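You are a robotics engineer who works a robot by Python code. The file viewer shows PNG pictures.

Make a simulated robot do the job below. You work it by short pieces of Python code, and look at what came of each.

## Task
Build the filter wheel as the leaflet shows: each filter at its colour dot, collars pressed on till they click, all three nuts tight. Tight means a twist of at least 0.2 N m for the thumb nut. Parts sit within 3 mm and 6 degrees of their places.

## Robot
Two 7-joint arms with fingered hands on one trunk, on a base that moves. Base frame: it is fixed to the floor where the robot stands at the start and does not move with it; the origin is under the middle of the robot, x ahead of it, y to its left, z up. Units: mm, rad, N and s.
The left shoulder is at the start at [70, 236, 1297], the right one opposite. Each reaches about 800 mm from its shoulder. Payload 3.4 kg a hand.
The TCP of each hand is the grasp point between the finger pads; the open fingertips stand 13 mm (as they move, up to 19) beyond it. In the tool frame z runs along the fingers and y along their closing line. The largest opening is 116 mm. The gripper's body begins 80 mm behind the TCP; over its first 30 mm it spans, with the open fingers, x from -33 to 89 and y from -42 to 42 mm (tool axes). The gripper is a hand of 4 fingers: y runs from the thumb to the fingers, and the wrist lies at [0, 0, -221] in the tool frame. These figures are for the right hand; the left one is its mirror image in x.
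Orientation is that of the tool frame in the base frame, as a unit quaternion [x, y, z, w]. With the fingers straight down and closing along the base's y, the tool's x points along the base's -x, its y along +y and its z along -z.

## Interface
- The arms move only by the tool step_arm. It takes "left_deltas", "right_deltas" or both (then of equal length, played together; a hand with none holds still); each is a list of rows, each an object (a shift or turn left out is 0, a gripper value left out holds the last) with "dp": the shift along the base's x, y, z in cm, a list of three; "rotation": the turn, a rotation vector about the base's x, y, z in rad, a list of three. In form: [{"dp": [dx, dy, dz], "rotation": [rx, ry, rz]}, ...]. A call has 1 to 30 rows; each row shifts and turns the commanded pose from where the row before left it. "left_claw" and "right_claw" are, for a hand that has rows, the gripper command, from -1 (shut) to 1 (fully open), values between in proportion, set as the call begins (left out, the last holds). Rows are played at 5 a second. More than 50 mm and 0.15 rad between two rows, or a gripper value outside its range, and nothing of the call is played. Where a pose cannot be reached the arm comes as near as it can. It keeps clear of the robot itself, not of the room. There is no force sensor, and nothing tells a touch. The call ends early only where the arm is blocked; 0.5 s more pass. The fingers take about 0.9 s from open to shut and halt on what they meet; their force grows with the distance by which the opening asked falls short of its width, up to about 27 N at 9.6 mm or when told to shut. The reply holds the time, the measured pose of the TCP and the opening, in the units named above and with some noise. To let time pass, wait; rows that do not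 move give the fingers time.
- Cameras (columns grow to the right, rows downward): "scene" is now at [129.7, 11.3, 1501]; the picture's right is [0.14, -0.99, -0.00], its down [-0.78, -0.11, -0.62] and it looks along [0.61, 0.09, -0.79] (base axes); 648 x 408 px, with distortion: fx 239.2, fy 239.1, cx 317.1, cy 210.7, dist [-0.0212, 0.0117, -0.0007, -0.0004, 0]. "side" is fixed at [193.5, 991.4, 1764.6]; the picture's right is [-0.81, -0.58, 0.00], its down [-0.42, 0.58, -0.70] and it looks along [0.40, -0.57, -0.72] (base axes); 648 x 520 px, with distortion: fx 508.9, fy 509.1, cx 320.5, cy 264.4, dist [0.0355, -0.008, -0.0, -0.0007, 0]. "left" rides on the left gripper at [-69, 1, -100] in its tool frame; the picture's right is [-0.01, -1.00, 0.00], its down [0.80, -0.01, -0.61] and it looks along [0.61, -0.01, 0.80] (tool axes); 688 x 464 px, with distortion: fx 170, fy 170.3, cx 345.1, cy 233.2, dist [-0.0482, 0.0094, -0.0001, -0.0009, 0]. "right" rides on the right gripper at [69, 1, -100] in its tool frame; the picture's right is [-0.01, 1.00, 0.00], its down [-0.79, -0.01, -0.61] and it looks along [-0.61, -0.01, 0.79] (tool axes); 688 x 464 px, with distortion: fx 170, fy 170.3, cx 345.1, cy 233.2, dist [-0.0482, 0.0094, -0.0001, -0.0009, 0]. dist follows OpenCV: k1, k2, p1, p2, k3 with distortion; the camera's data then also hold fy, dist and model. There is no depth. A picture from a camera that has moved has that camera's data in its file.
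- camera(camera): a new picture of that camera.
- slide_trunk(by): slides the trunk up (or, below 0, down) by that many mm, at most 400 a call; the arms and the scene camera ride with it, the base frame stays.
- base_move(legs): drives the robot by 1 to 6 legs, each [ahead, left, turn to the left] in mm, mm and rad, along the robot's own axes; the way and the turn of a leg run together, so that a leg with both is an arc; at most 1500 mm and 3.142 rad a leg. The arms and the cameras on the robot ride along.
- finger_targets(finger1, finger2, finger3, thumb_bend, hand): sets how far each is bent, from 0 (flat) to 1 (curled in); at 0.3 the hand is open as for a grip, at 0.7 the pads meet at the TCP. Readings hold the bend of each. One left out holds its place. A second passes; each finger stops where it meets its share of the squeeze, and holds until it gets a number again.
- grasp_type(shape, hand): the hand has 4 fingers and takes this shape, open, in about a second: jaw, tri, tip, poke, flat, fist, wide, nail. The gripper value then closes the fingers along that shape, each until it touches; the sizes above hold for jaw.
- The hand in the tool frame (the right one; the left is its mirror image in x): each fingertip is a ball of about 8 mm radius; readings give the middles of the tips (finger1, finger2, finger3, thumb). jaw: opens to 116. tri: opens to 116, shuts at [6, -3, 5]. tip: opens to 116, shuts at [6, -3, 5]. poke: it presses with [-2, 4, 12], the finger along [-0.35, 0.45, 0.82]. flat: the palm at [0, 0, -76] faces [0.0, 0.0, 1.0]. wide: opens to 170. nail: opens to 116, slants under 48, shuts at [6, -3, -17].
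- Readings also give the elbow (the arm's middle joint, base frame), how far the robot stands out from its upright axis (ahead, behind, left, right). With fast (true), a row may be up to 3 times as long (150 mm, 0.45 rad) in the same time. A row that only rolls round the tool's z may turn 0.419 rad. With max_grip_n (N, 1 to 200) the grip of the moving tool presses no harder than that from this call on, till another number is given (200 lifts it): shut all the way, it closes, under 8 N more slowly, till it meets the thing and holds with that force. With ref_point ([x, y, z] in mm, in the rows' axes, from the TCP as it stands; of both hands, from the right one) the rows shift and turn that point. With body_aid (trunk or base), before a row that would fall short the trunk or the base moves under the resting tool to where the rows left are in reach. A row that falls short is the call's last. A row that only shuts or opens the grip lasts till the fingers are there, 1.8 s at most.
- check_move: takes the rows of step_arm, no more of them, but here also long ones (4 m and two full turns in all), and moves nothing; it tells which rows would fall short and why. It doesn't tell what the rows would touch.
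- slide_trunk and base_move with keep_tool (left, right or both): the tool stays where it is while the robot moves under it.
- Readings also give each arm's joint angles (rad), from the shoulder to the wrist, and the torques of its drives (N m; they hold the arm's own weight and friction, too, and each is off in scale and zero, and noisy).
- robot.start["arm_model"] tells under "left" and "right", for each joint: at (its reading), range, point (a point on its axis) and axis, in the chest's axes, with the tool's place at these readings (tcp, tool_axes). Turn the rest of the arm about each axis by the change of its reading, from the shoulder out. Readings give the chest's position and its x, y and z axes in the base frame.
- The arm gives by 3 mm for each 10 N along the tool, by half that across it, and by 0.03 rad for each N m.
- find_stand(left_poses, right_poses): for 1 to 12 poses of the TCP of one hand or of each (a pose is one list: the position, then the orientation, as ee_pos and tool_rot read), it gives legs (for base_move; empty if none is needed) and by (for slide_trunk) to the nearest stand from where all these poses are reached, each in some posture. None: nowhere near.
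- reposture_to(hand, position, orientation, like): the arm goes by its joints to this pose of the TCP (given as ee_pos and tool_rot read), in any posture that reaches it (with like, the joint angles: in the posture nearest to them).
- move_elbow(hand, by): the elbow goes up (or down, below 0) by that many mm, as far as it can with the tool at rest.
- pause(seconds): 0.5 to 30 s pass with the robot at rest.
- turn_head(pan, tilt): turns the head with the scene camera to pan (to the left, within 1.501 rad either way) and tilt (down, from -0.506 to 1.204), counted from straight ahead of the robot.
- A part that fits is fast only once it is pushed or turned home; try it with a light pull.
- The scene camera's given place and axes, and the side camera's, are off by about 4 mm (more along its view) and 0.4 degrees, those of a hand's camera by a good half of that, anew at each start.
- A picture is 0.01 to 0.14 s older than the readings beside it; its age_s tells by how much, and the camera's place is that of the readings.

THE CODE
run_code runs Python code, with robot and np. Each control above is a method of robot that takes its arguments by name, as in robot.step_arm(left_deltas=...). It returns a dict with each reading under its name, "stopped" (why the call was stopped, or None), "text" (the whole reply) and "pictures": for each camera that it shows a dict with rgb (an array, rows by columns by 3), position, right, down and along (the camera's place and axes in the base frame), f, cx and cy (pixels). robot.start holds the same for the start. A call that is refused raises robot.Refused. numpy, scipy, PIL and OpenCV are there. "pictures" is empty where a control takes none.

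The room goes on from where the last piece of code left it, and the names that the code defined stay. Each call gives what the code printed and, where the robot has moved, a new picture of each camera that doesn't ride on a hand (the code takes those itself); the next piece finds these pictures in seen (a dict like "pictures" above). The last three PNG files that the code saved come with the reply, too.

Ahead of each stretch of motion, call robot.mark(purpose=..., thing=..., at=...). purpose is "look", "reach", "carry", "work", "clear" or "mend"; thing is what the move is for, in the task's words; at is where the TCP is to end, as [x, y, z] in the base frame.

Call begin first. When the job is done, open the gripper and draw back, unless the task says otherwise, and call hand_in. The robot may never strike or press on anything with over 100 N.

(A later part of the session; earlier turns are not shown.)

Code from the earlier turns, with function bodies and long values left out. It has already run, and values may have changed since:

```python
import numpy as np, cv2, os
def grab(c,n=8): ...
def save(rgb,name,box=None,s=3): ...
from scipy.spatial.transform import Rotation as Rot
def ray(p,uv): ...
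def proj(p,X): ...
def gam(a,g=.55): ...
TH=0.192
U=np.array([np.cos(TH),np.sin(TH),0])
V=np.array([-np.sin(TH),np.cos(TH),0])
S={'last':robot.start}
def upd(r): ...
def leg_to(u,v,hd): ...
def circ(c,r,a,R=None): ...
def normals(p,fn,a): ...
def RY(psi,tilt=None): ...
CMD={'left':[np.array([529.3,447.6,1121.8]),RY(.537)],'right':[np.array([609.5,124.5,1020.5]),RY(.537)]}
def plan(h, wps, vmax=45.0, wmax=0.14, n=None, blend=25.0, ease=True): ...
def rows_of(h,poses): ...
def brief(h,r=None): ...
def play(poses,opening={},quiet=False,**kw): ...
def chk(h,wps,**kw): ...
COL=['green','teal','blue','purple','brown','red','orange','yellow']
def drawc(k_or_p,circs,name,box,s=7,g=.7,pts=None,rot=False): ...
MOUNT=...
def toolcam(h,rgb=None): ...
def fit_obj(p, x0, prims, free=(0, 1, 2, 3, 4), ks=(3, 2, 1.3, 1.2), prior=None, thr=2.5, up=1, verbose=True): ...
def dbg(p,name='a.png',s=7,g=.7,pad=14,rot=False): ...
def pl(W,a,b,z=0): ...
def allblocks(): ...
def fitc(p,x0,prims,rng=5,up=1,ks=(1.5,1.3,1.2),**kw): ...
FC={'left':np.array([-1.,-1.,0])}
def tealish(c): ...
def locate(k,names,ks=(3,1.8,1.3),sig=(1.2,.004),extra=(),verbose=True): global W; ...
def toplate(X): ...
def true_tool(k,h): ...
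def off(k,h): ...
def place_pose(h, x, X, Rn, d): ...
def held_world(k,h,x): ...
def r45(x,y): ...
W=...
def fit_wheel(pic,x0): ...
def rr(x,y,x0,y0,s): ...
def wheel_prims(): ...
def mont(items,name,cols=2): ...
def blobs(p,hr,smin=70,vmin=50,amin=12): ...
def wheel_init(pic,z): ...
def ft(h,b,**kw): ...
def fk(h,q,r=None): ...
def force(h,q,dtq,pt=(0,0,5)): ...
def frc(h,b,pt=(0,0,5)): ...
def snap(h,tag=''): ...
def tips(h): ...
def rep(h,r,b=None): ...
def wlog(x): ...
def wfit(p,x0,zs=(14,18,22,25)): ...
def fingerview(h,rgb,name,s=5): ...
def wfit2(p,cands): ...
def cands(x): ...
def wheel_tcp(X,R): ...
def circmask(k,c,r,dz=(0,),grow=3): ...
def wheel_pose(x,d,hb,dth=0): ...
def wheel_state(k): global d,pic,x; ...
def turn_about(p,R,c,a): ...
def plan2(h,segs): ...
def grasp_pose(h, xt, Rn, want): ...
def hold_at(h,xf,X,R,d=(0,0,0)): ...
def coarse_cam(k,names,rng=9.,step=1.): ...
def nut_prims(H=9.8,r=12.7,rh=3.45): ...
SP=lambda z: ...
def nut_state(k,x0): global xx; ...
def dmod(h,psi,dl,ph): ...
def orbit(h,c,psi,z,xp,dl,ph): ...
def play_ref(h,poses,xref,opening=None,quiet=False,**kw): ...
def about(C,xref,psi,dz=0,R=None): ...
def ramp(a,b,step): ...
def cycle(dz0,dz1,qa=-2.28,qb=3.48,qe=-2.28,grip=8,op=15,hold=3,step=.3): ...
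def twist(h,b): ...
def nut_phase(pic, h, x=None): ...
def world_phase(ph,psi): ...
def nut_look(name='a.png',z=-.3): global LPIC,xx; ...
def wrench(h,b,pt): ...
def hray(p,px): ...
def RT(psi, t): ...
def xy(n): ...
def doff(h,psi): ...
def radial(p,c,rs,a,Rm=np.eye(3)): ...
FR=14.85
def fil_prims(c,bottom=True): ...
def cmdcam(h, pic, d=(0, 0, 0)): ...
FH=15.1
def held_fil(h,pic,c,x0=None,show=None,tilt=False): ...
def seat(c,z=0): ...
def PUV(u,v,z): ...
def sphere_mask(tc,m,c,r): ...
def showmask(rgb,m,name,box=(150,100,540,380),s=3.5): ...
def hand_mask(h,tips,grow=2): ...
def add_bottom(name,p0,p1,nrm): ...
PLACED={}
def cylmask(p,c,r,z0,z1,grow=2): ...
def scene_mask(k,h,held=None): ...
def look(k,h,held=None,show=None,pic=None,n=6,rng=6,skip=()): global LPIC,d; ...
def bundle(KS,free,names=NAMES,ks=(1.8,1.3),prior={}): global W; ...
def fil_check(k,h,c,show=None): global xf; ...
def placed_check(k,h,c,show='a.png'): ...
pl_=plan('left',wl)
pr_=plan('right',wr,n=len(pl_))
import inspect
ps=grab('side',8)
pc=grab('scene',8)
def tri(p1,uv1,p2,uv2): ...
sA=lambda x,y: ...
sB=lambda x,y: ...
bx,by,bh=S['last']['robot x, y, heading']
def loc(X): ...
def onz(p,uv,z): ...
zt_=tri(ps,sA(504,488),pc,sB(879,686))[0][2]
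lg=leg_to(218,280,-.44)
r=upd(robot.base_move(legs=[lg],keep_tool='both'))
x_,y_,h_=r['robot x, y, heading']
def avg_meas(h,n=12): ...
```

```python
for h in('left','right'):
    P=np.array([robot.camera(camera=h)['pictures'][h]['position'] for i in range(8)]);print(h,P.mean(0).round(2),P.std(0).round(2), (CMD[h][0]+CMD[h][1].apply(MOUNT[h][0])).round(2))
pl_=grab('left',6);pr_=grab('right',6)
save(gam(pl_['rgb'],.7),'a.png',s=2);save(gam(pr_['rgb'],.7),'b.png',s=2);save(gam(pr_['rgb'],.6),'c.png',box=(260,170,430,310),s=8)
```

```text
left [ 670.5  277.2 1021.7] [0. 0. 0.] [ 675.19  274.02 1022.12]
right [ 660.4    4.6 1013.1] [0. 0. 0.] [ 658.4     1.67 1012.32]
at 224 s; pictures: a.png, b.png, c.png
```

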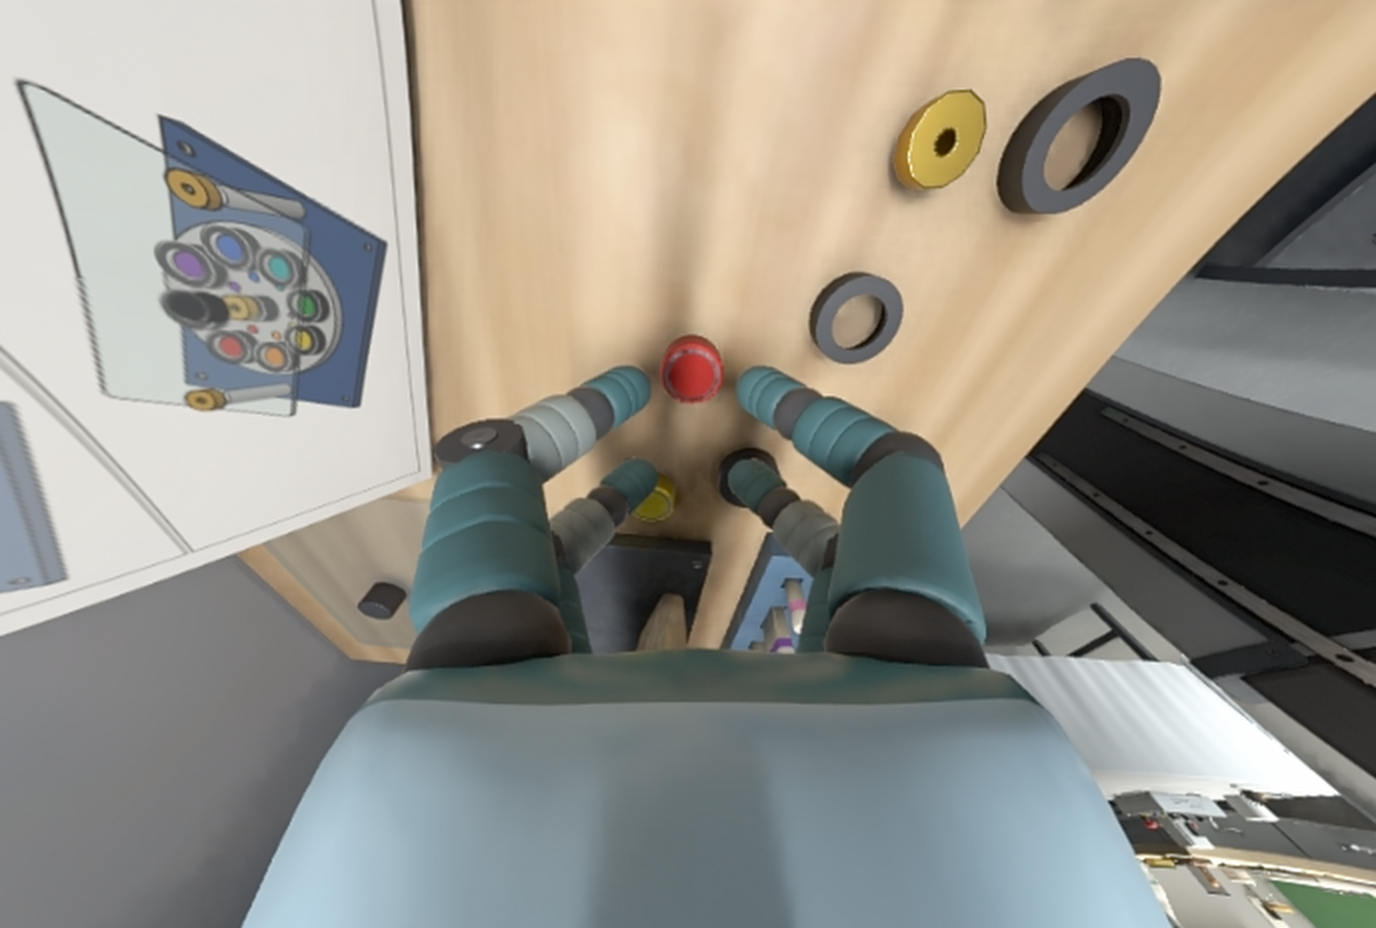

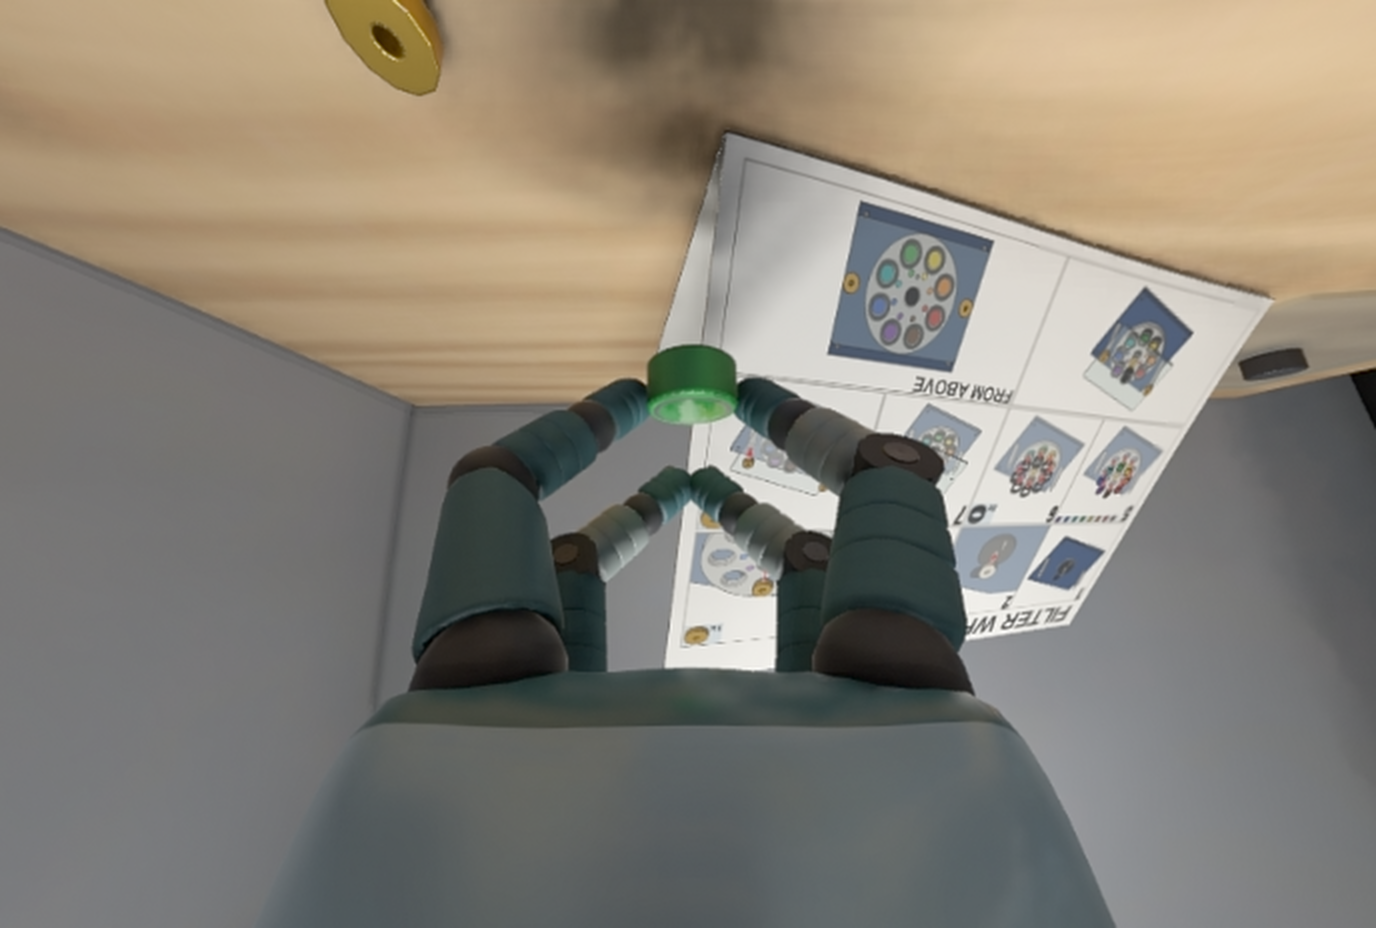

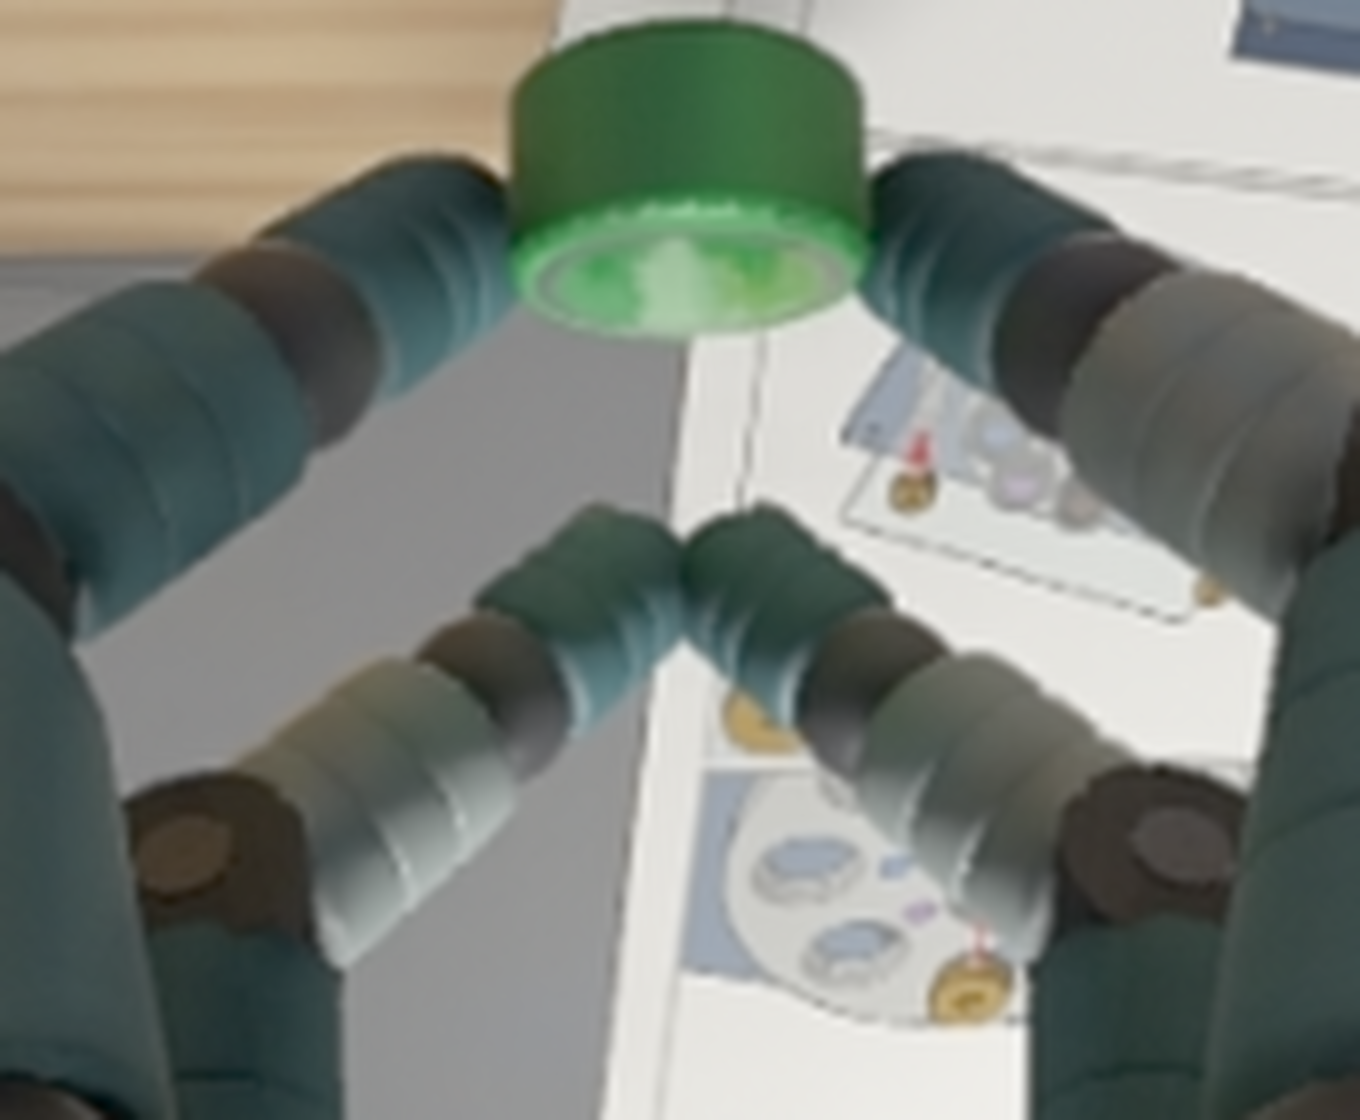

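```python
CMD['left']=[np.array([649.3,341.4,922.3]),CMD['left'][1]];CMD['right']=[np.array([775.2,25.,985.]),CMD['right'][1]]
def green_fit(pic,x0,show='a.png'):
    tc=toolcam('right',pic['rgb'])
    pr=[(-FH,FR,lambda cs,i,o:cs>.15,None),(0,FR-.3,lambda cs,i,o:cs<-.35,None),(-.5,FR,lambda cs,i,o:cs>.3,None)]
    x=fit_obj(tc,x0,pr,up=-1,ks=(3,2,1.3,1.1),prior=(3,3,1.5,.1,.2));dbg(tc,show,s=14,g=.6);return x
t=.74;x0=np.array([*(FC['right']+[19,0,4.2]-4.7*np.array([np.sin(t),0,np.cos(t)])),0,t])
xg=green_fit(pr_,x0);print(x0)
p=cmdcam('left',pl_)
xr=fitc(p,[*(xy('red')+[0,0,FH]),0,0],fil_prims('red'),free=(0,1,2),rng=8,prior=(9,9,1,1,1));dbg(p,'b.png',s=14);print(xr[:3]-CMD['left'][0],xy('red'))
```

```text
fit [14.706  1.671  0.788  0.034  0.726] sd [0.09  0.059 0.204 0.004 0.003] n [46, 38, 38] med px 0.147
[14.08084682  0.7         0.22919777  0.          0.74      ]
fit [649.593 336.213 877.657   0.      0.   ] sd [0.12  0.244 0.634] n [31, 22, 21] med px 0.397
[  0.2929392   -5.18662376 -44.64341579] [652.48543527 339.18670501 852.11564093]
at 224 s; pictures: a.png, b.png
```

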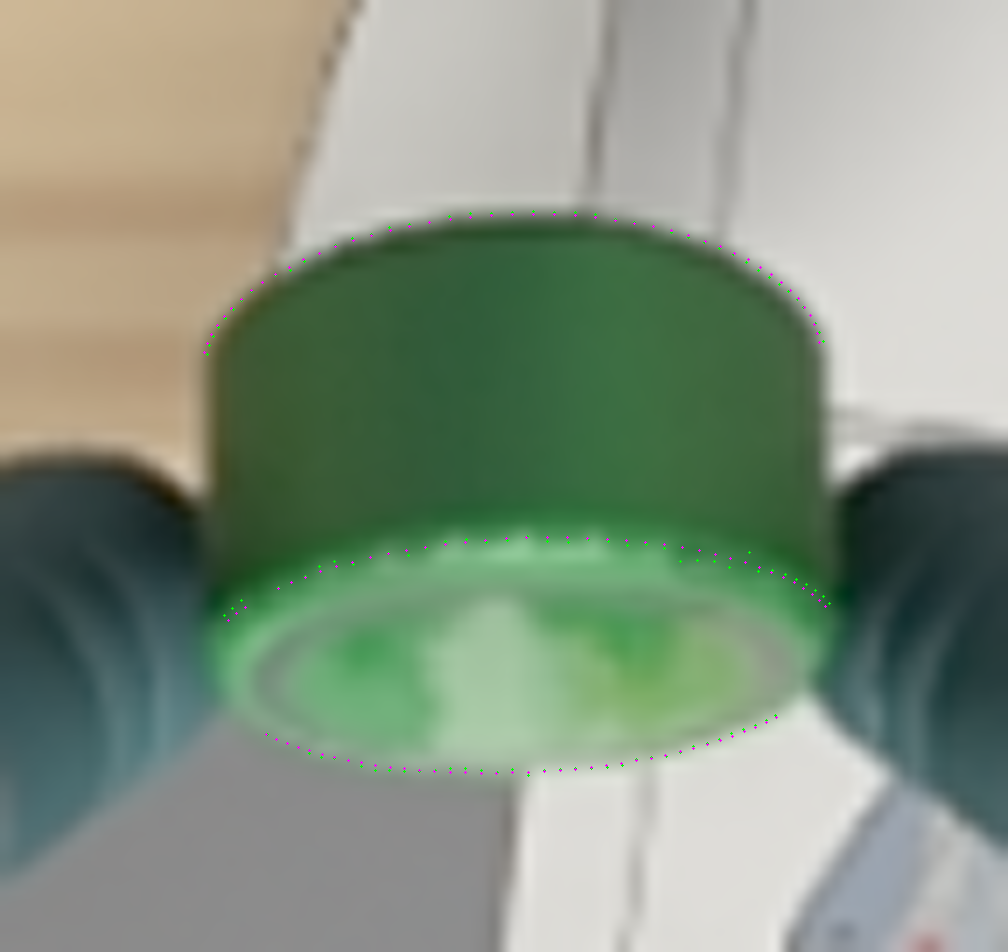

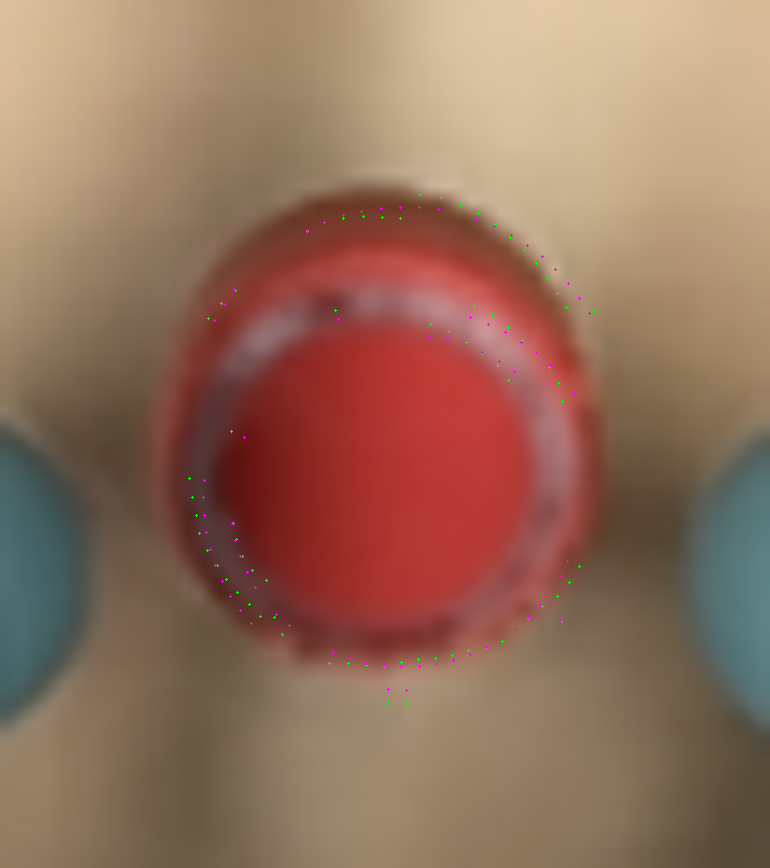

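```python
def coarse2(p,x0,prims,rng=6,up=1):
    # as coarse, but with the edges' polarity
    x=np.array(x0,float);img=np.asarray(p['rgb'],np.float32);g=cv2.GaussianBlur(img,(0,0),.6);gx=cv2.Sobel(g,cv2.CV_32F,1,0,ksize=3)/8;gy=cv2.Sobel(g,cv2.CV_32F,0,1,ksize=3)/8
    R=Rot.from_rotvec([x[3],x[4],0]).as_matrix();ds=np.arange(-rng,rng+.1,.5);D=np.array([(a,b) for a in ds for b in ds]);tot=0
    for pr in prims:
        fn=lambda b:circ([0,0,up*pr[0]],pr[1],b)@R.T+x[:3];c=fn(np.array([0,np.pi])).mean(0)
        a=np.linspace(0,2*np.pi,60,endpoint=False);uv,n=normals(p,fn,a)
        d=(p['position']-c)[:2];cs=(fn(a)-c)[:,:2]@d/np.linalg.norm(d)/pr[1];ok=np.ones(len(a),bool)
        if pr[2] is not None: ok=pr[2](cs,np.full((len(a),3),100.),np.full((len(a),3),100.))
        q=(uv[ok][None]+D[:,None]).astype(np.float32);n=n[ok]
        G=cv2.remap(gx,q[...,0],q[...,1],cv2.INTER_LINEAR)*n[None,:,0,None]+cv2.remap(gy,q[...,0],q[...,1],cv2.INTER_LINEAR)*n[None,:,1,None]
        s=np.linalg.norm(G,axis=2) if pr[3] is None else G@np.array(pr[3],float)/np.linalg.norm(pr[3])
        tot=tot+(np.sign(s)*np.sqrt(np.minimum(abs(s),30))).sum(1)
    b=D[tot.argmax()];d=ray(p,proj(p,x[:3])+b);x[:3]=p['position']+d*(x[2]-p['position'][2])/d[2];return x
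x0=[*(xy('red')+[0,0,FH]),0,0];x1=coarse2(p,x0,fil_prims('red'),8);print(x1)
xr=fit_obj(p,x1,fil_prims('red'),free=(0,1),ks=(1.3,1.1));dbg(p,'b.png',s=14);print(xr[:3]-CMD['left'][0])
xr2=fit_obj(p,xr,fil_prims('red'),free=(0,1,2),ks=(1.3,1.1))
print(radial(p,xr[:3],np.arange(9,17.1,.5),np.linspace(0,6.28,60)).round())
```

```text
[650.83428613 338.09166359 867.21564093   0.           0.        ]
fit [650.689 338.422 867.216   0.      0.   ] sd [0.061 0.052] n [54, 54, 24] med px 0.436
[  1.38922165  -2.97762742 -55.08435907]
fit [650.435 339.671 862.923   0.      0.   ] sd [0.078 0.193 0.552] n [53, 45, 23] med px 0.282
[[128.  24.  21.]
 [123.  25.  22.]
 [118.  28.  26.]
 [113.  34.  33.]
 [108.  42.  42.]
 [105.  48.  49.]
 [105.  50.  51.]
 [107.  50.  49.]
 [112.  46.  45.]
 [115.  42.  39.]
 [115.  40.  34.]
 [113.  41.  33.]
 [109.  45.  35.]
 [104.  51.  38.]
 [100.  56.  41.]
 [ 95.  59.  43.]
 [ 92.  62.  44.]]
at 224 s; pictures: b.png
```

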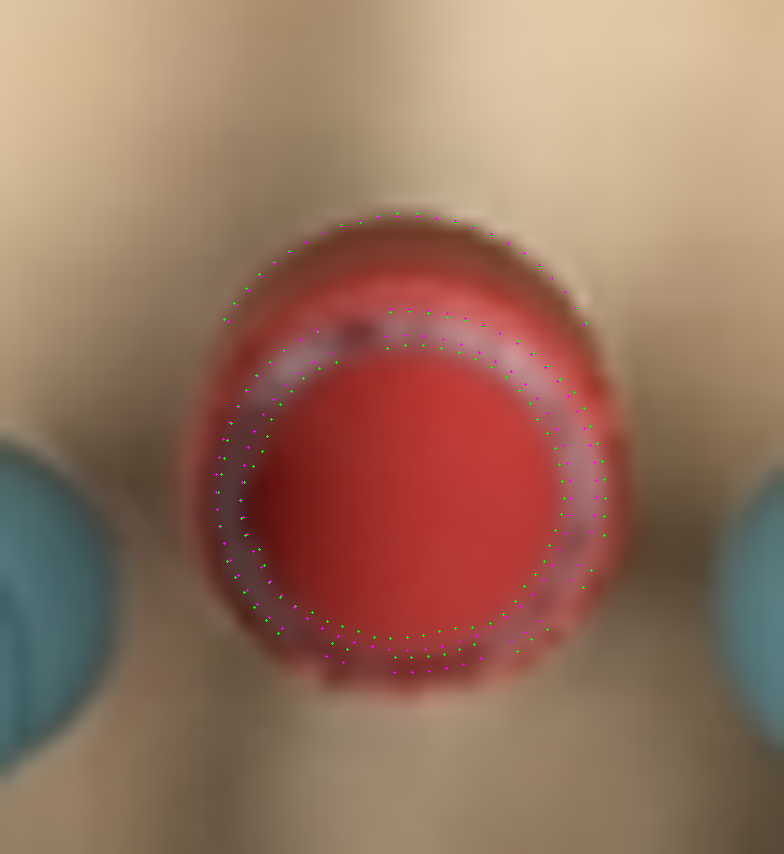

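```python
def chain(yp,ym=None):
    # spheres of the four fingers; yp: tip y of the +x pair, ym: of the -x pair
    out=[]
    for x,y in((19,yp),(-19,yp if ym is None else ym)):
        ch=[(y,4.5,8.0),(np.interp(y,[0,8,26,66],[15,21.5,37,60]),np.interp(y,[0,8,26,66],[-12,-12,-14,-17]),9.0),
            (np.interp(y,[0,8,26,66],[33.5,38.5,49,57]),np.interp(y,[0,8,26,66],[-33,-34,-37,-42]),11.),(26.5,-78,11.5)]
        for s in(1,-1):
            for a,b in zip(ch[:-1],ch[1:]):
                for f in np.linspace(0,1,7):
                    q=np.array(a)*(1-f)+np.array(b)*f;out.append([x,s*q[0],q[1],q[2]])
    return np.array(out)
def obstacles(placed,skip=()):
    zw=seat('red')[2];o={'nut':(SP(0),13.5,W['pl_z']+58)}
    for n,b in(('L',105),('R',-105)):
        o['post'+n]=(pl(W,0,b),7.9,W['pl_z']+71.6);o['stud'+n]=(pl(W,0,b),3,W['pl_z']+92)
    for c,k in placed.items():
        if c not in skip: o[c]=(seat(c),14.85,zw+9.6) if k=='filter' else (seat(c),18.9,zw+(12.5 if k=='collar' else k))
    return o
def clear(p,R,yp,obs,ym=None):
    s=chain(yp,ym);X=p+R.apply(s[:,:3]);res={}
    for n,(c,r_,zt) in obs.items():
        dr=np.linalg.norm(X[:,:2]-c[:2],axis=1)-r_;dz=X[:,2]-zt
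        dd=np.where((dr>0)&(dz>0),np.hypot(dr,dz),np.maximum(dr,dz))-s[:,3];res[n]=dd.min()
    n=min(res,key=res.get);return round(float(res[n]),1),n
order=['green','red','teal','yellow','blue','orange','purple'];pd={'brown':'filter'}
for c in order:
    a0=np.arctan2(*(seat(c)-SP(0))[1::-1]);obs=obstacles(pd)
    print(c,round(a0,2),[(round(dl,1),clear(seat(c,12),RY(a0+dl),16,obs)) for dl in(-1.57,-.8,-.6,-.4,-.2,0,.2,.4,.6,.8)]);pd[c]='filter'
for ps_ in(0,.25,.4):
    p_,R_=place_pose('right',xg,seat('green',12),RY(TH+ps_),0);print(ps_,p_.round(1),clear(p_,R_,20,obstacles(PLACED),6),clear(p_,R_,26,obstacles(PLACED)))
```

```text
green -2.57 [(-1.6, (5.2, 'nut')), (-0.8, (-1.9, 'nut')), (-0.6, (4.1, 'nut')), (-0.4, (10.4, 'nut')), (-0.2, (14.6, 'nut')), (0, (18.7, 'nut')), (0.2, (14.6, 'nut')), (0.4, (10.4, 'nut')), (0.6, (4.1, 'nut')), (0.8, (-1.9, 'nut'))]
red 1.35 [(-1.6, (-2.2, 'brown')), (-0.8, (-2.6, 'brown')), (-0.6, (-0.8, 'postL')), (-0.4, (-6.1, 'postL')), (-0.2, (-4.6, 'postL')), (0, (-2.2, 'brown')), (0.2, (-4.7, 'brown')), (0.4, (-6.2, 'brown')), (0.6, (-5.2, 'brown')), (0.8, (-2.1, 'brown'))]
teal -1.79 [(-1.6, (-2.4, 'green')), (-0.8, (-2.5, 'green')), (-0.6, (-0.7, 'postR')), (-0.4, (-5.9, 'postR')), (-0.2, (-4.5, 'postR')), (0, (-2.3, 'green')), (0.2, (-4.8, 'green')), (0.4, (-6.2, 'green')), (0.6, (-5.1, 'green')), (0.8, (-1.9, 'green'))]
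yellow 2.92 [(-1.6, (-2.3, 'green')), (-0.8, (-2.0, 'green')), (-0.6, (-5.1, 'green')), (-0.4, (-6.2, 'green')), (-0.2, (-4.7, 'green')), (0, (-2.3, 'green')), (0.2, (1.7, 'green')), (0.4, (6.1, 'green')), (0.6, (1.4, 'green')), (0.8, (-2.5, 'green'))]
blue -1.0 [(-1.6, (-2.4, 'teal')), (-0.8, (-2.5, 'teal')), (-0.6, (1.5, 'teal')), (-0.4, (6.2, 'teal')), (-0.2, (1.6, 'teal')), (0, (-2.3, 'teal')), (0.2, (-4.8, 'teal')), (0.4, (-7.4, 'postR')), (0.6, (-5.1, 'teal')), (0.8, (-1.9, 'teal'))]
orange 2.13 [(-1.6, (-2.3, 'yellow')), (-0.8, (-2.6, 'red')), (-0.6, (-5.1, 'yellow')), (-0.4, (-6.2, 'yellow')), (-0.2, (-4.8, 'yellow')), (0, (-2.3, 'yellow')), (0.2, (-4.7, 'red')), (0.4, (-7.3, 'postL')), (0.6, (-5.2, 'red')), (0.8, (-2.5, 'yellow'))]
purple -0.22 [(-1.6, (-2.3, 'blue')), (-0.8, (-2.5, 'blue')), (-0.6, (-5.2, 'brown')), (-0.4, (-6.2, 'brown')), (-0.2, (-4.7, 'brown')), (0, (-2.3, 'blue')), (0.2, (-4.7, 'blue')), (0.4, (-6.2, 'blue')), (0.6, (-5.1, 'blue')), (0.8, (-2.5, 'brown'))]
0 [577.   28.3 914.2] (7.0, 'nut') (3.1, 'nut')
0.25 [576.4  31.1 914.2] (5.7, 'nut') (11.2, 'nut')
0.4 [575.7  32.7 914.2] (6.5, 'nut') (15.9, 'nut')
at 224 s; pictures: none, as the robot has not moved
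```

```python
pd={'brown':'filter'}
for c in order:
    a0=np.arctan2(*(seat(c)-SP(0))[1::-1]);obs=obstacles(pd);hard={k:v for k,v in obs.items() if k not in COL}
    print(c,round(a0,2))
    print('   ',[(round(float(dl),1),clear(seat(c,13.5),RY(a0+dl),15,obs)[0],clear(seat(c,13.5),RY(a0+dl),15,hard)[0]) for dl in np.arange(-1.5,1.6,.1)]);pd[c]='filter'
```

```text
green -2.57
    [(-1.5, 4.0, 4.0), (-1.4, 1.2, 1.2), (-1.3, -0.9, -0.9), (-1.2, -2.8, -2.8), (-1.1, -3.8, -3.8), (-1.0, -3.8, -3.8), (-0.9, -3.0, -3.0), (-0.8, -1.2, -1.2), (-0.7, 1.3, 1.3), (-0.6, 4.3, 4.3), (-0.5, 7.4, 7.4), (-0.4, 10.3, 10.3), (-0.3, 12.6, 12.6), (-0.2, 14.4, 14.4), (-0.1, 16.3, 16.3), (0.0, 18.3, 18.3), (0.1, 16.3, 16.3), (0.2, 14.4, 14.4), (0.3, 12.6, 12.6), (0.4, 10.3, 10.3), (0.5, 7.4, 7.4), (0.6, 4.3, 4.3), (0.7, 1.3, 1.3), (0.8, -1.2, -1.2), (0.9, -3.0, -3.0), (1.0, -3.8, -3.8), (1.1, -3.8, -3.8), (1.2, -2.8, -2.8), (1.3, -0.9, -0.9), (1.4, 1.2, 1.2), (1.5, 4.0, 4.0)]
red 1.35
    [(-1.5, -3.0, 2.2), (-1.4, -4.1, -1.2), (-1.3, -4.7, -3.8), (-1.2, -5.0, -5.0), (-1.1, -4.6, -4.6), (-1.0, -3.6, -3.6), (-0.9, -2.8, -2.8), (-0.8, -1.0, -1.0), (-0.7, 0.8, 1.5), (-0.6, 0.2, 0.2), (-0.5, -2.9, -2.9), (-0.4, -4.7, -4.7), (-0.3, -4.9, -4.9), (-0.2, -3.6, -3.6), (-0.1, -0.9, -0.9), (0.0, -0.6, 2.5), (0.1, -1.9, 6.5), (0.2, -3.3, 10.6), (0.3, -4.3, 12.9), (0.4, -4.7, 10.5), (0.5, -4.7, 7.6), (0.6, -4.3, 4.5), (0.7, -3.2, 1.5), (0.8, -2.0, -1.0), (0.9, -2.8, -2.8), (1.0, -3.6, -3.6), (1.1, -3.6, -3.6), (1.2, -2.5, -2.5), (1.3, -0.8, -0.8), (1.4, 0.7, 1.3), (1.5, -1.1, 4.1)]
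teal -1.79
    [(-1.5, -3.1, 2.3), (-1.4, -4.1, -1.1), (-1.3, -4.7, -3.7), (-1.2, -4.9, -4.9), (-1.1, -4.5, -4.5), (-1.0, -3.8, -3.8), (-0.9, -2.9, -2.9), (-0.8, -1.1, -1.1), (-0.7, 1.0, 1.4), (-0.6, 0.3, 0.3), (-0.5, -2.8, -2.8), (-0.4, -4.6, -4.6), (-0.3, -4.8, -4.8), (-0.2, -3.5, -3.5), (-0.1, -0.8, -0.8), (0.0, -0.7, 2.6), (0.1, -2.0, 6.6), (0.2, -3.4, 10.7), (0.3, -4.3, 12.7), (0.4, -4.8, 10.4), (0.5, -4.7, 7.4), (0.6, -4.2, 4.4), (0.7, -3.2, 1.4), (0.8, -1.9, -1.1), (0.9, -2.9, -2.9), (1.0, -3.8, -3.8), (1.1, -3.7, -3.7), (1.2, -2.7, -2.7), (1.3, -0.9, -0.9), (1.4, 0.6, 1.2), (1.5, -1.2, 4.0)]
yellow 2.92
    [(-1.5, -1.1, 4.0), (-1.4, 0.6, 1.2), (-1.3, -0.9, -0.9), (-1.2, -2.8, -2.8), (-1.1, -3.8, -3.8), (-1.0, -3.8, -3.8), (-0.9, -3.0, -3.0), (-0.8, -2.0, -1.2), (-0.7, -3.2, 1.3), (-0.6, -4.2, 4.3), (-0.5, -4.7, 7.4), (-0.4, -4.8, 10.3), (-0.3, -4.3, 12.6), (-0.2, -3.3, 14.4), (-0.1, -1.9, 16.3), (0.0, -0.6, 18.3), (0.1, 1.2, 16.3), (0.2, 3.2, 14.4), (0.3, 5.4, 12.6), (0.4, 7.4, 10.3), (0.5, 5.1, 7.4), (0.6, 3.0, 4.3), (0.7, 0.9, 1.3), (0.8, -1.2, -1.2), (0.9, -3.0, -3.0), (1.0, -3.8, -3.8), (1.1, -4.4, -3.8), (1.2, -4.8, -2.8), (1.3, -4.7, -0.9), (1.4, -4.1, 1.2), (1.5, -3.1, 4.0)]
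blue -1.0
    [(-1.5, -3.1, 3.1), (-1.4, -4.1, 1.3), (-1.3, -4.7, -0.8), (-1.2, -4.8, -2.5), (-1.1, -4.4, -3.6), (-1.0, -3.6, -3.6), (-0.9, -2.8, -2.8), (-0.8, -1.0, -1.0), (-0.7, 1.0, 1.5), (-0.6, 3.1, 4.5), (-0.5, 5.1, 7.6), (-0.4, 7.5, 10.5), (-0.3, 5.3, 12.9), (-0.2, 3.2, 12.2), (-0.1, 1.1, 8.5), (0.0, -0.7, 4.4), (0.1, -2.0, 0.4), (0.2, -3.4, -3.1), (0.3, -5.6, -5.6), (0.4, -6.4, -6.4), (0.5, -5.6, -5.6), (0.6, -4.2, -3.7), (0.7, -3.2, -0.4), (0.8, -1.9, -1.0), (0.9, -2.8, -2.8), (1.0, -3.6, -3.6), (1.1, -4.4, -4.4), (1.2, -5.8, -5.8), (1.3, -6.4, -6.4), (1.4, -5.0, -5.0), (1.5, -2.2, -2.2)]
orange 2.13
    [(-1.5, -3.0, 3.3), (-1.4, -4.1, 1.2), (-1.3, -4.7, -0.9), (-1.2, -4.8, -2.7), (-1.1, -4.4, -3.7), (-1.0, -3.8, -3.8), (-0.9, -2.9, -2.9), (-0.8, -1.9, -1.1), (-0.7, -3.2, 1.4), (-0.6, -4.2, 4.4), (-0.5, -4.7, 7.4), (-0.4, -4.8, 10.4), (-0.3, -4.3, 12.7), (-0.2, -3.4, 12.3), (-0.1, -2.0, 8.6), (0.0, -0.7, 4.5), (0.1, -1.9, 0.5), (0.2, -3.3, -2.9), (0.3, -5.4, -5.4), (0.4, -6.3, -6.3), (0.5, -5.5, -5.5), (0.6, -4.3, -3.6), (0.7, -3.2, -0.3), (0.8, -2.0, -1.1), (0.9, -2.9, -2.9), (1.0, -3.8, -3.8), (1.1, -4.4, -4.3), (1.2, -5.7, -5.7), (1.3, -6.2, -6.2), (1.4, -4.9, -4.9), (1.5, -3.1, -2.1)]
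purple -0.22
    [(-1.5, -3.1, 4.2), (-1.4, -4.1, 1.4), (-1.3, -4.7, -0.7), (-1.2, -4.8, -2.5), (-1.1, -4.4, -3.5), (-1.0, -3.5, -3.5), (-0.9, -2.7, -2.7), (-0.8, -2.0, -0.9), (-0.7, -3.2, 1.6), (-0.6, -4.2, 4.6), (-0.5, -4.7, 7.7), (-0.4, -4.7, 10.6), (-0.3, -4.3, 13.0), (-0.2, -3.3, 14.8), (-0.1, -1.9, 16.6), (0.0, -0.6, 18.6), (0.1, -1.9, 16.6), (0.2, -3.3, 14.8), (0.3, -4.3, 13.0), (0.4, -4.8, 10.6), (0.5, -4.7, 7.7), (0.6, -4.2, 4.6), (0.7, -3.2, 1.6), (0.8, -2.0, -0.9), (0.9, -2.7, -2.7), (1.0, -3.5, -3.5), (1.1, -4.4, -3.5), (1.2, -4.8, -2.5), (1.3, -4.7, -0.7), (1.4, -4.1, 1.4), (1.5, -3.0, 4.2)]
at 224 s; pictures: none, as the robot has not moved
```

```python
h='right';dR=np.array([2.2,-.8,1.])
pg,Rg=place_pose('right',xg,seat('green',FH+6),RY(TH+.25),dR)
wr=[(np.array([*(pg[:2]+38*U[:2]),972]),Rg),(pg+[0,0,22],Rg),(pg,Rg)]
chk('right',wr)
pr=plan('right',wr,vmax=38);pleft=plan('left',[(np.array([650.7,338.5,W['zt']+16.2+.3]),None)],vmax=14)
print(len(pr),len(pleft),min(clear(p_+dR,R_,20,obstacles(PLACED),6) for p_,R_ in pr))
robot.mark(purpose='carry',thing='green filter',at=pg.tolist())
r=play({'right':pr,'left':pleft})
pic=grab('right',6);xg=green_fit(pic,xg,'a.png')
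save(gam(pic['rgb'],.7),'b.png',s=2)
```

```text
every row is in reach
right fingertips at the last pose, as now bent (base frame): [[554.0, 47.0, 908.0], [586.0, 45.0, 933.0], [592.0, 34.0, 932.0], [572.0, 10.0, 907.0]]
8 6 (10.0, 'nut')
right t 226.2 pos [573.7  32.4 922.9] err [-0.5  0.5  0.6] rerr [0.002 0.002 0.003] yaw 0.457 open 17.7 
  q [0.929, 1.307, -1.267, 2.224, 1.066, -0.705, -1.251] tq [6.84, 3.26, 5.85, 1.2, -0.05, 0.66, -0.11] 
  elbow [189.9, -198.6, 1143.9] tips [[18.7, 21.1, 4.8], [-19.5, 5.9, 3.8], [-19.4, -5.4, 4.3], [18.9, -19.4, 4.5]] [0.61, 0.71, 0.71, 0.61]
left t 226.2 pos [649.8 336.9 866.7] err [-0.9 -1.6 -1.9] rerr [0. 0. 0.] yaw -1.25 open 27.5 
  q [1.395, 0.681, -1.679, 1.721, -1.745, 1.375, -1.508] tq [12.47, -0.35, 5.38, 0.41, -0.07, -0.14, 0.05] 
  elbow [541.8, 616.4, 1156.4] tips [[-18.1, 22.2, 5.6], [19.1, 22.2, 4.7], [19.6, -22.2, 3.5], [-18.6, -22.7, 5.2]] [0.6, 0.61, 0.6, 0.61]
fit [14.706  1.633  0.675  0.011  0.728] sd [0.102 0.06  0.217 0.005 0.002] n [41, 36, 41] med px 0.145
at 226 s; pictures: scene, side, a.png, b.png
```

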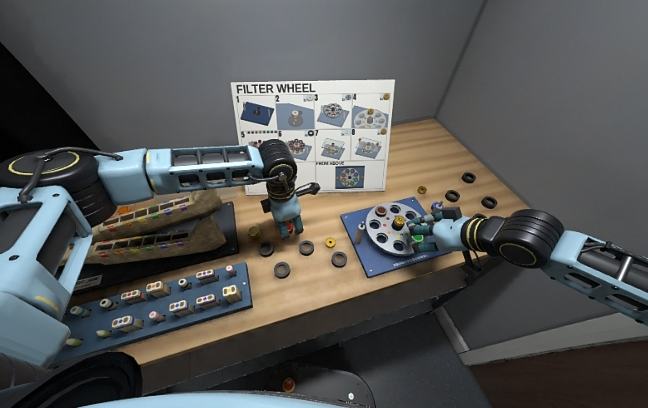

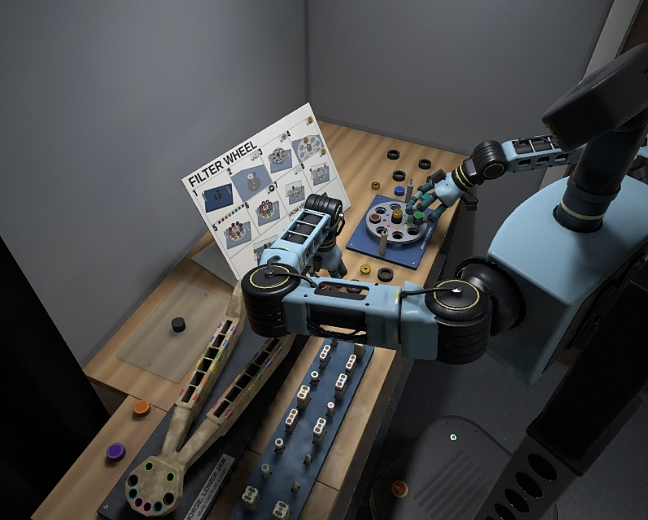

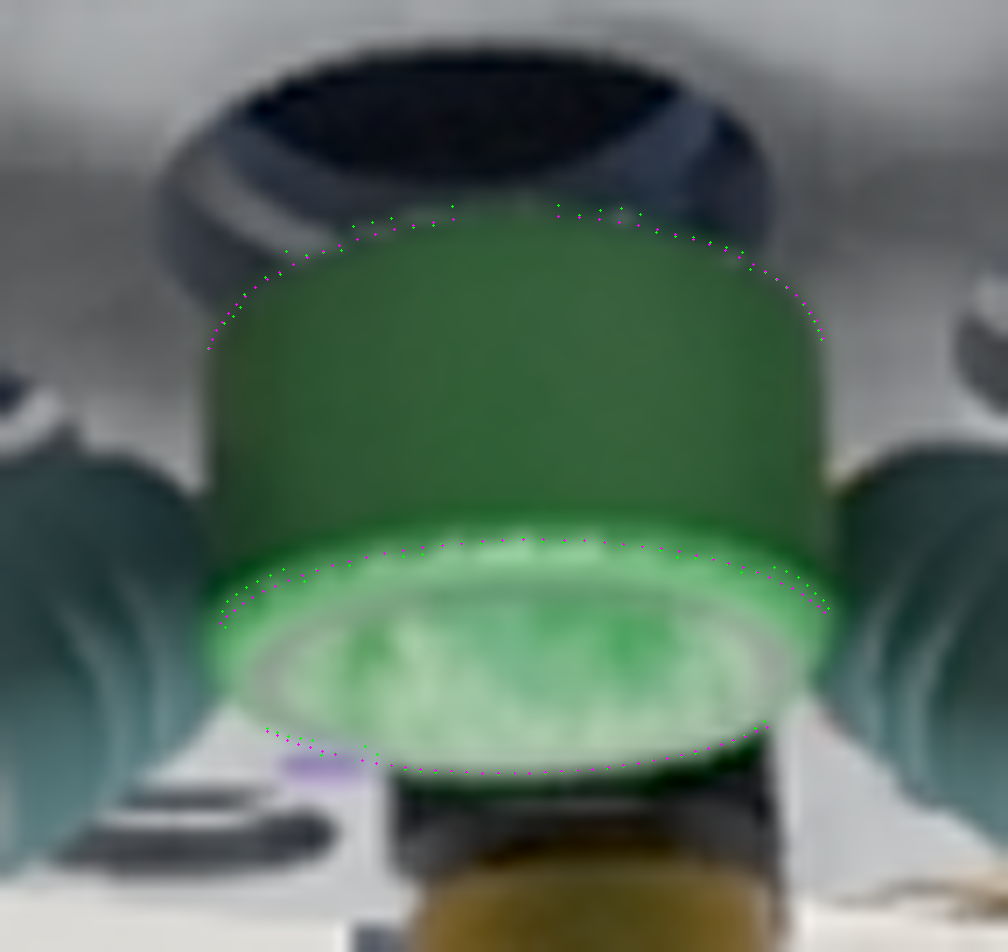

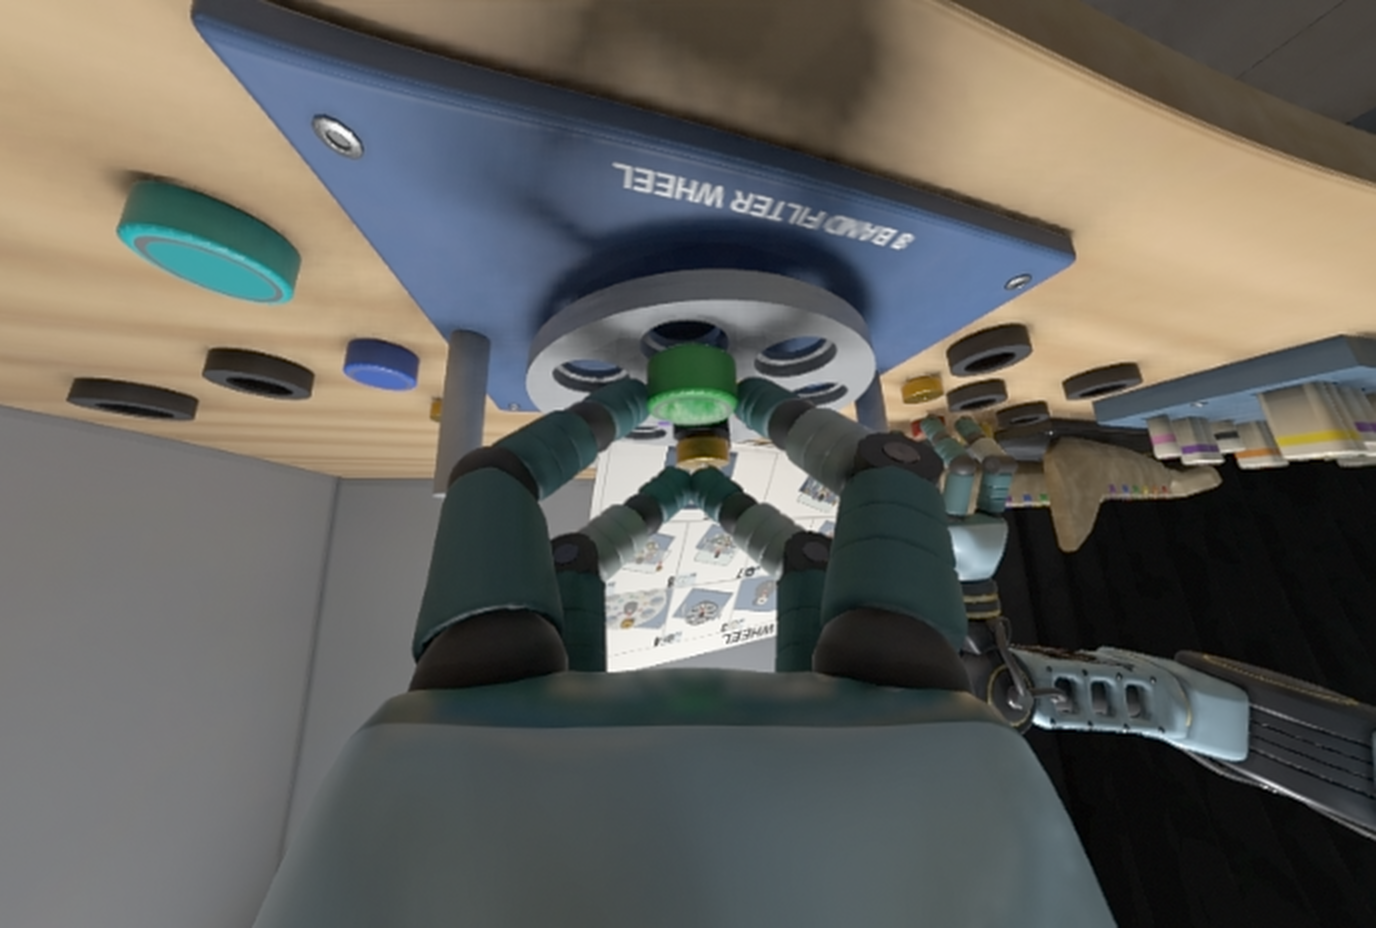

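```python
xg=np.array([14.706,1.65,.74,.022,.727])
E=look('r12','right',(xg,FR,FH),pic=pic,rng=6,show='a.png')
X,ax=held_world('r12','right',xg);print('top',(X-seat('green')).round(2),'bottom',(X-ax*FH-seat('green')).round(2),ax.round(3))
drawc('r12',[(seat('green'),15.15),(X-ax*FH,FR),(X,FR)],'b.png',(300,140,390,220),s=14,g=.55)
```

```text
r12 n [ 0.2304  0.2116  0.6521  0.0017 -0.0025 -0.    ] sd [0.1355 0.1223 0.0526 0.0009 0.0006 0.0004] pts 280 rms 0.287
{'eL': (32, 0.14), 'eR': (44, -0.02), 'pLa': (12, 1.02), 'pLb': (3, 0.46), 'pRa': (21, 0.15), 'pRb': (35, -0.09), 'postR': (5, -0.21), 'bF': (61, -0.4), 'rim': (42, 0.46), 'seat_teal': (5, -0.36), 'seat_purple': (7, 0.12), 'seat_yellow': (13, 0.47)}
 tool in plate [-39.8  -16.96  62.03] true-cmd [3.11 1.03 2.47] rot [0.0013 0.003  0.0009]
top [ 0.86  1.8  22.63] bottom [0.74 1.97 7.53] [ 0.008 -0.011  1.   ]
at 226 s; pictures: a.png, b.png
```

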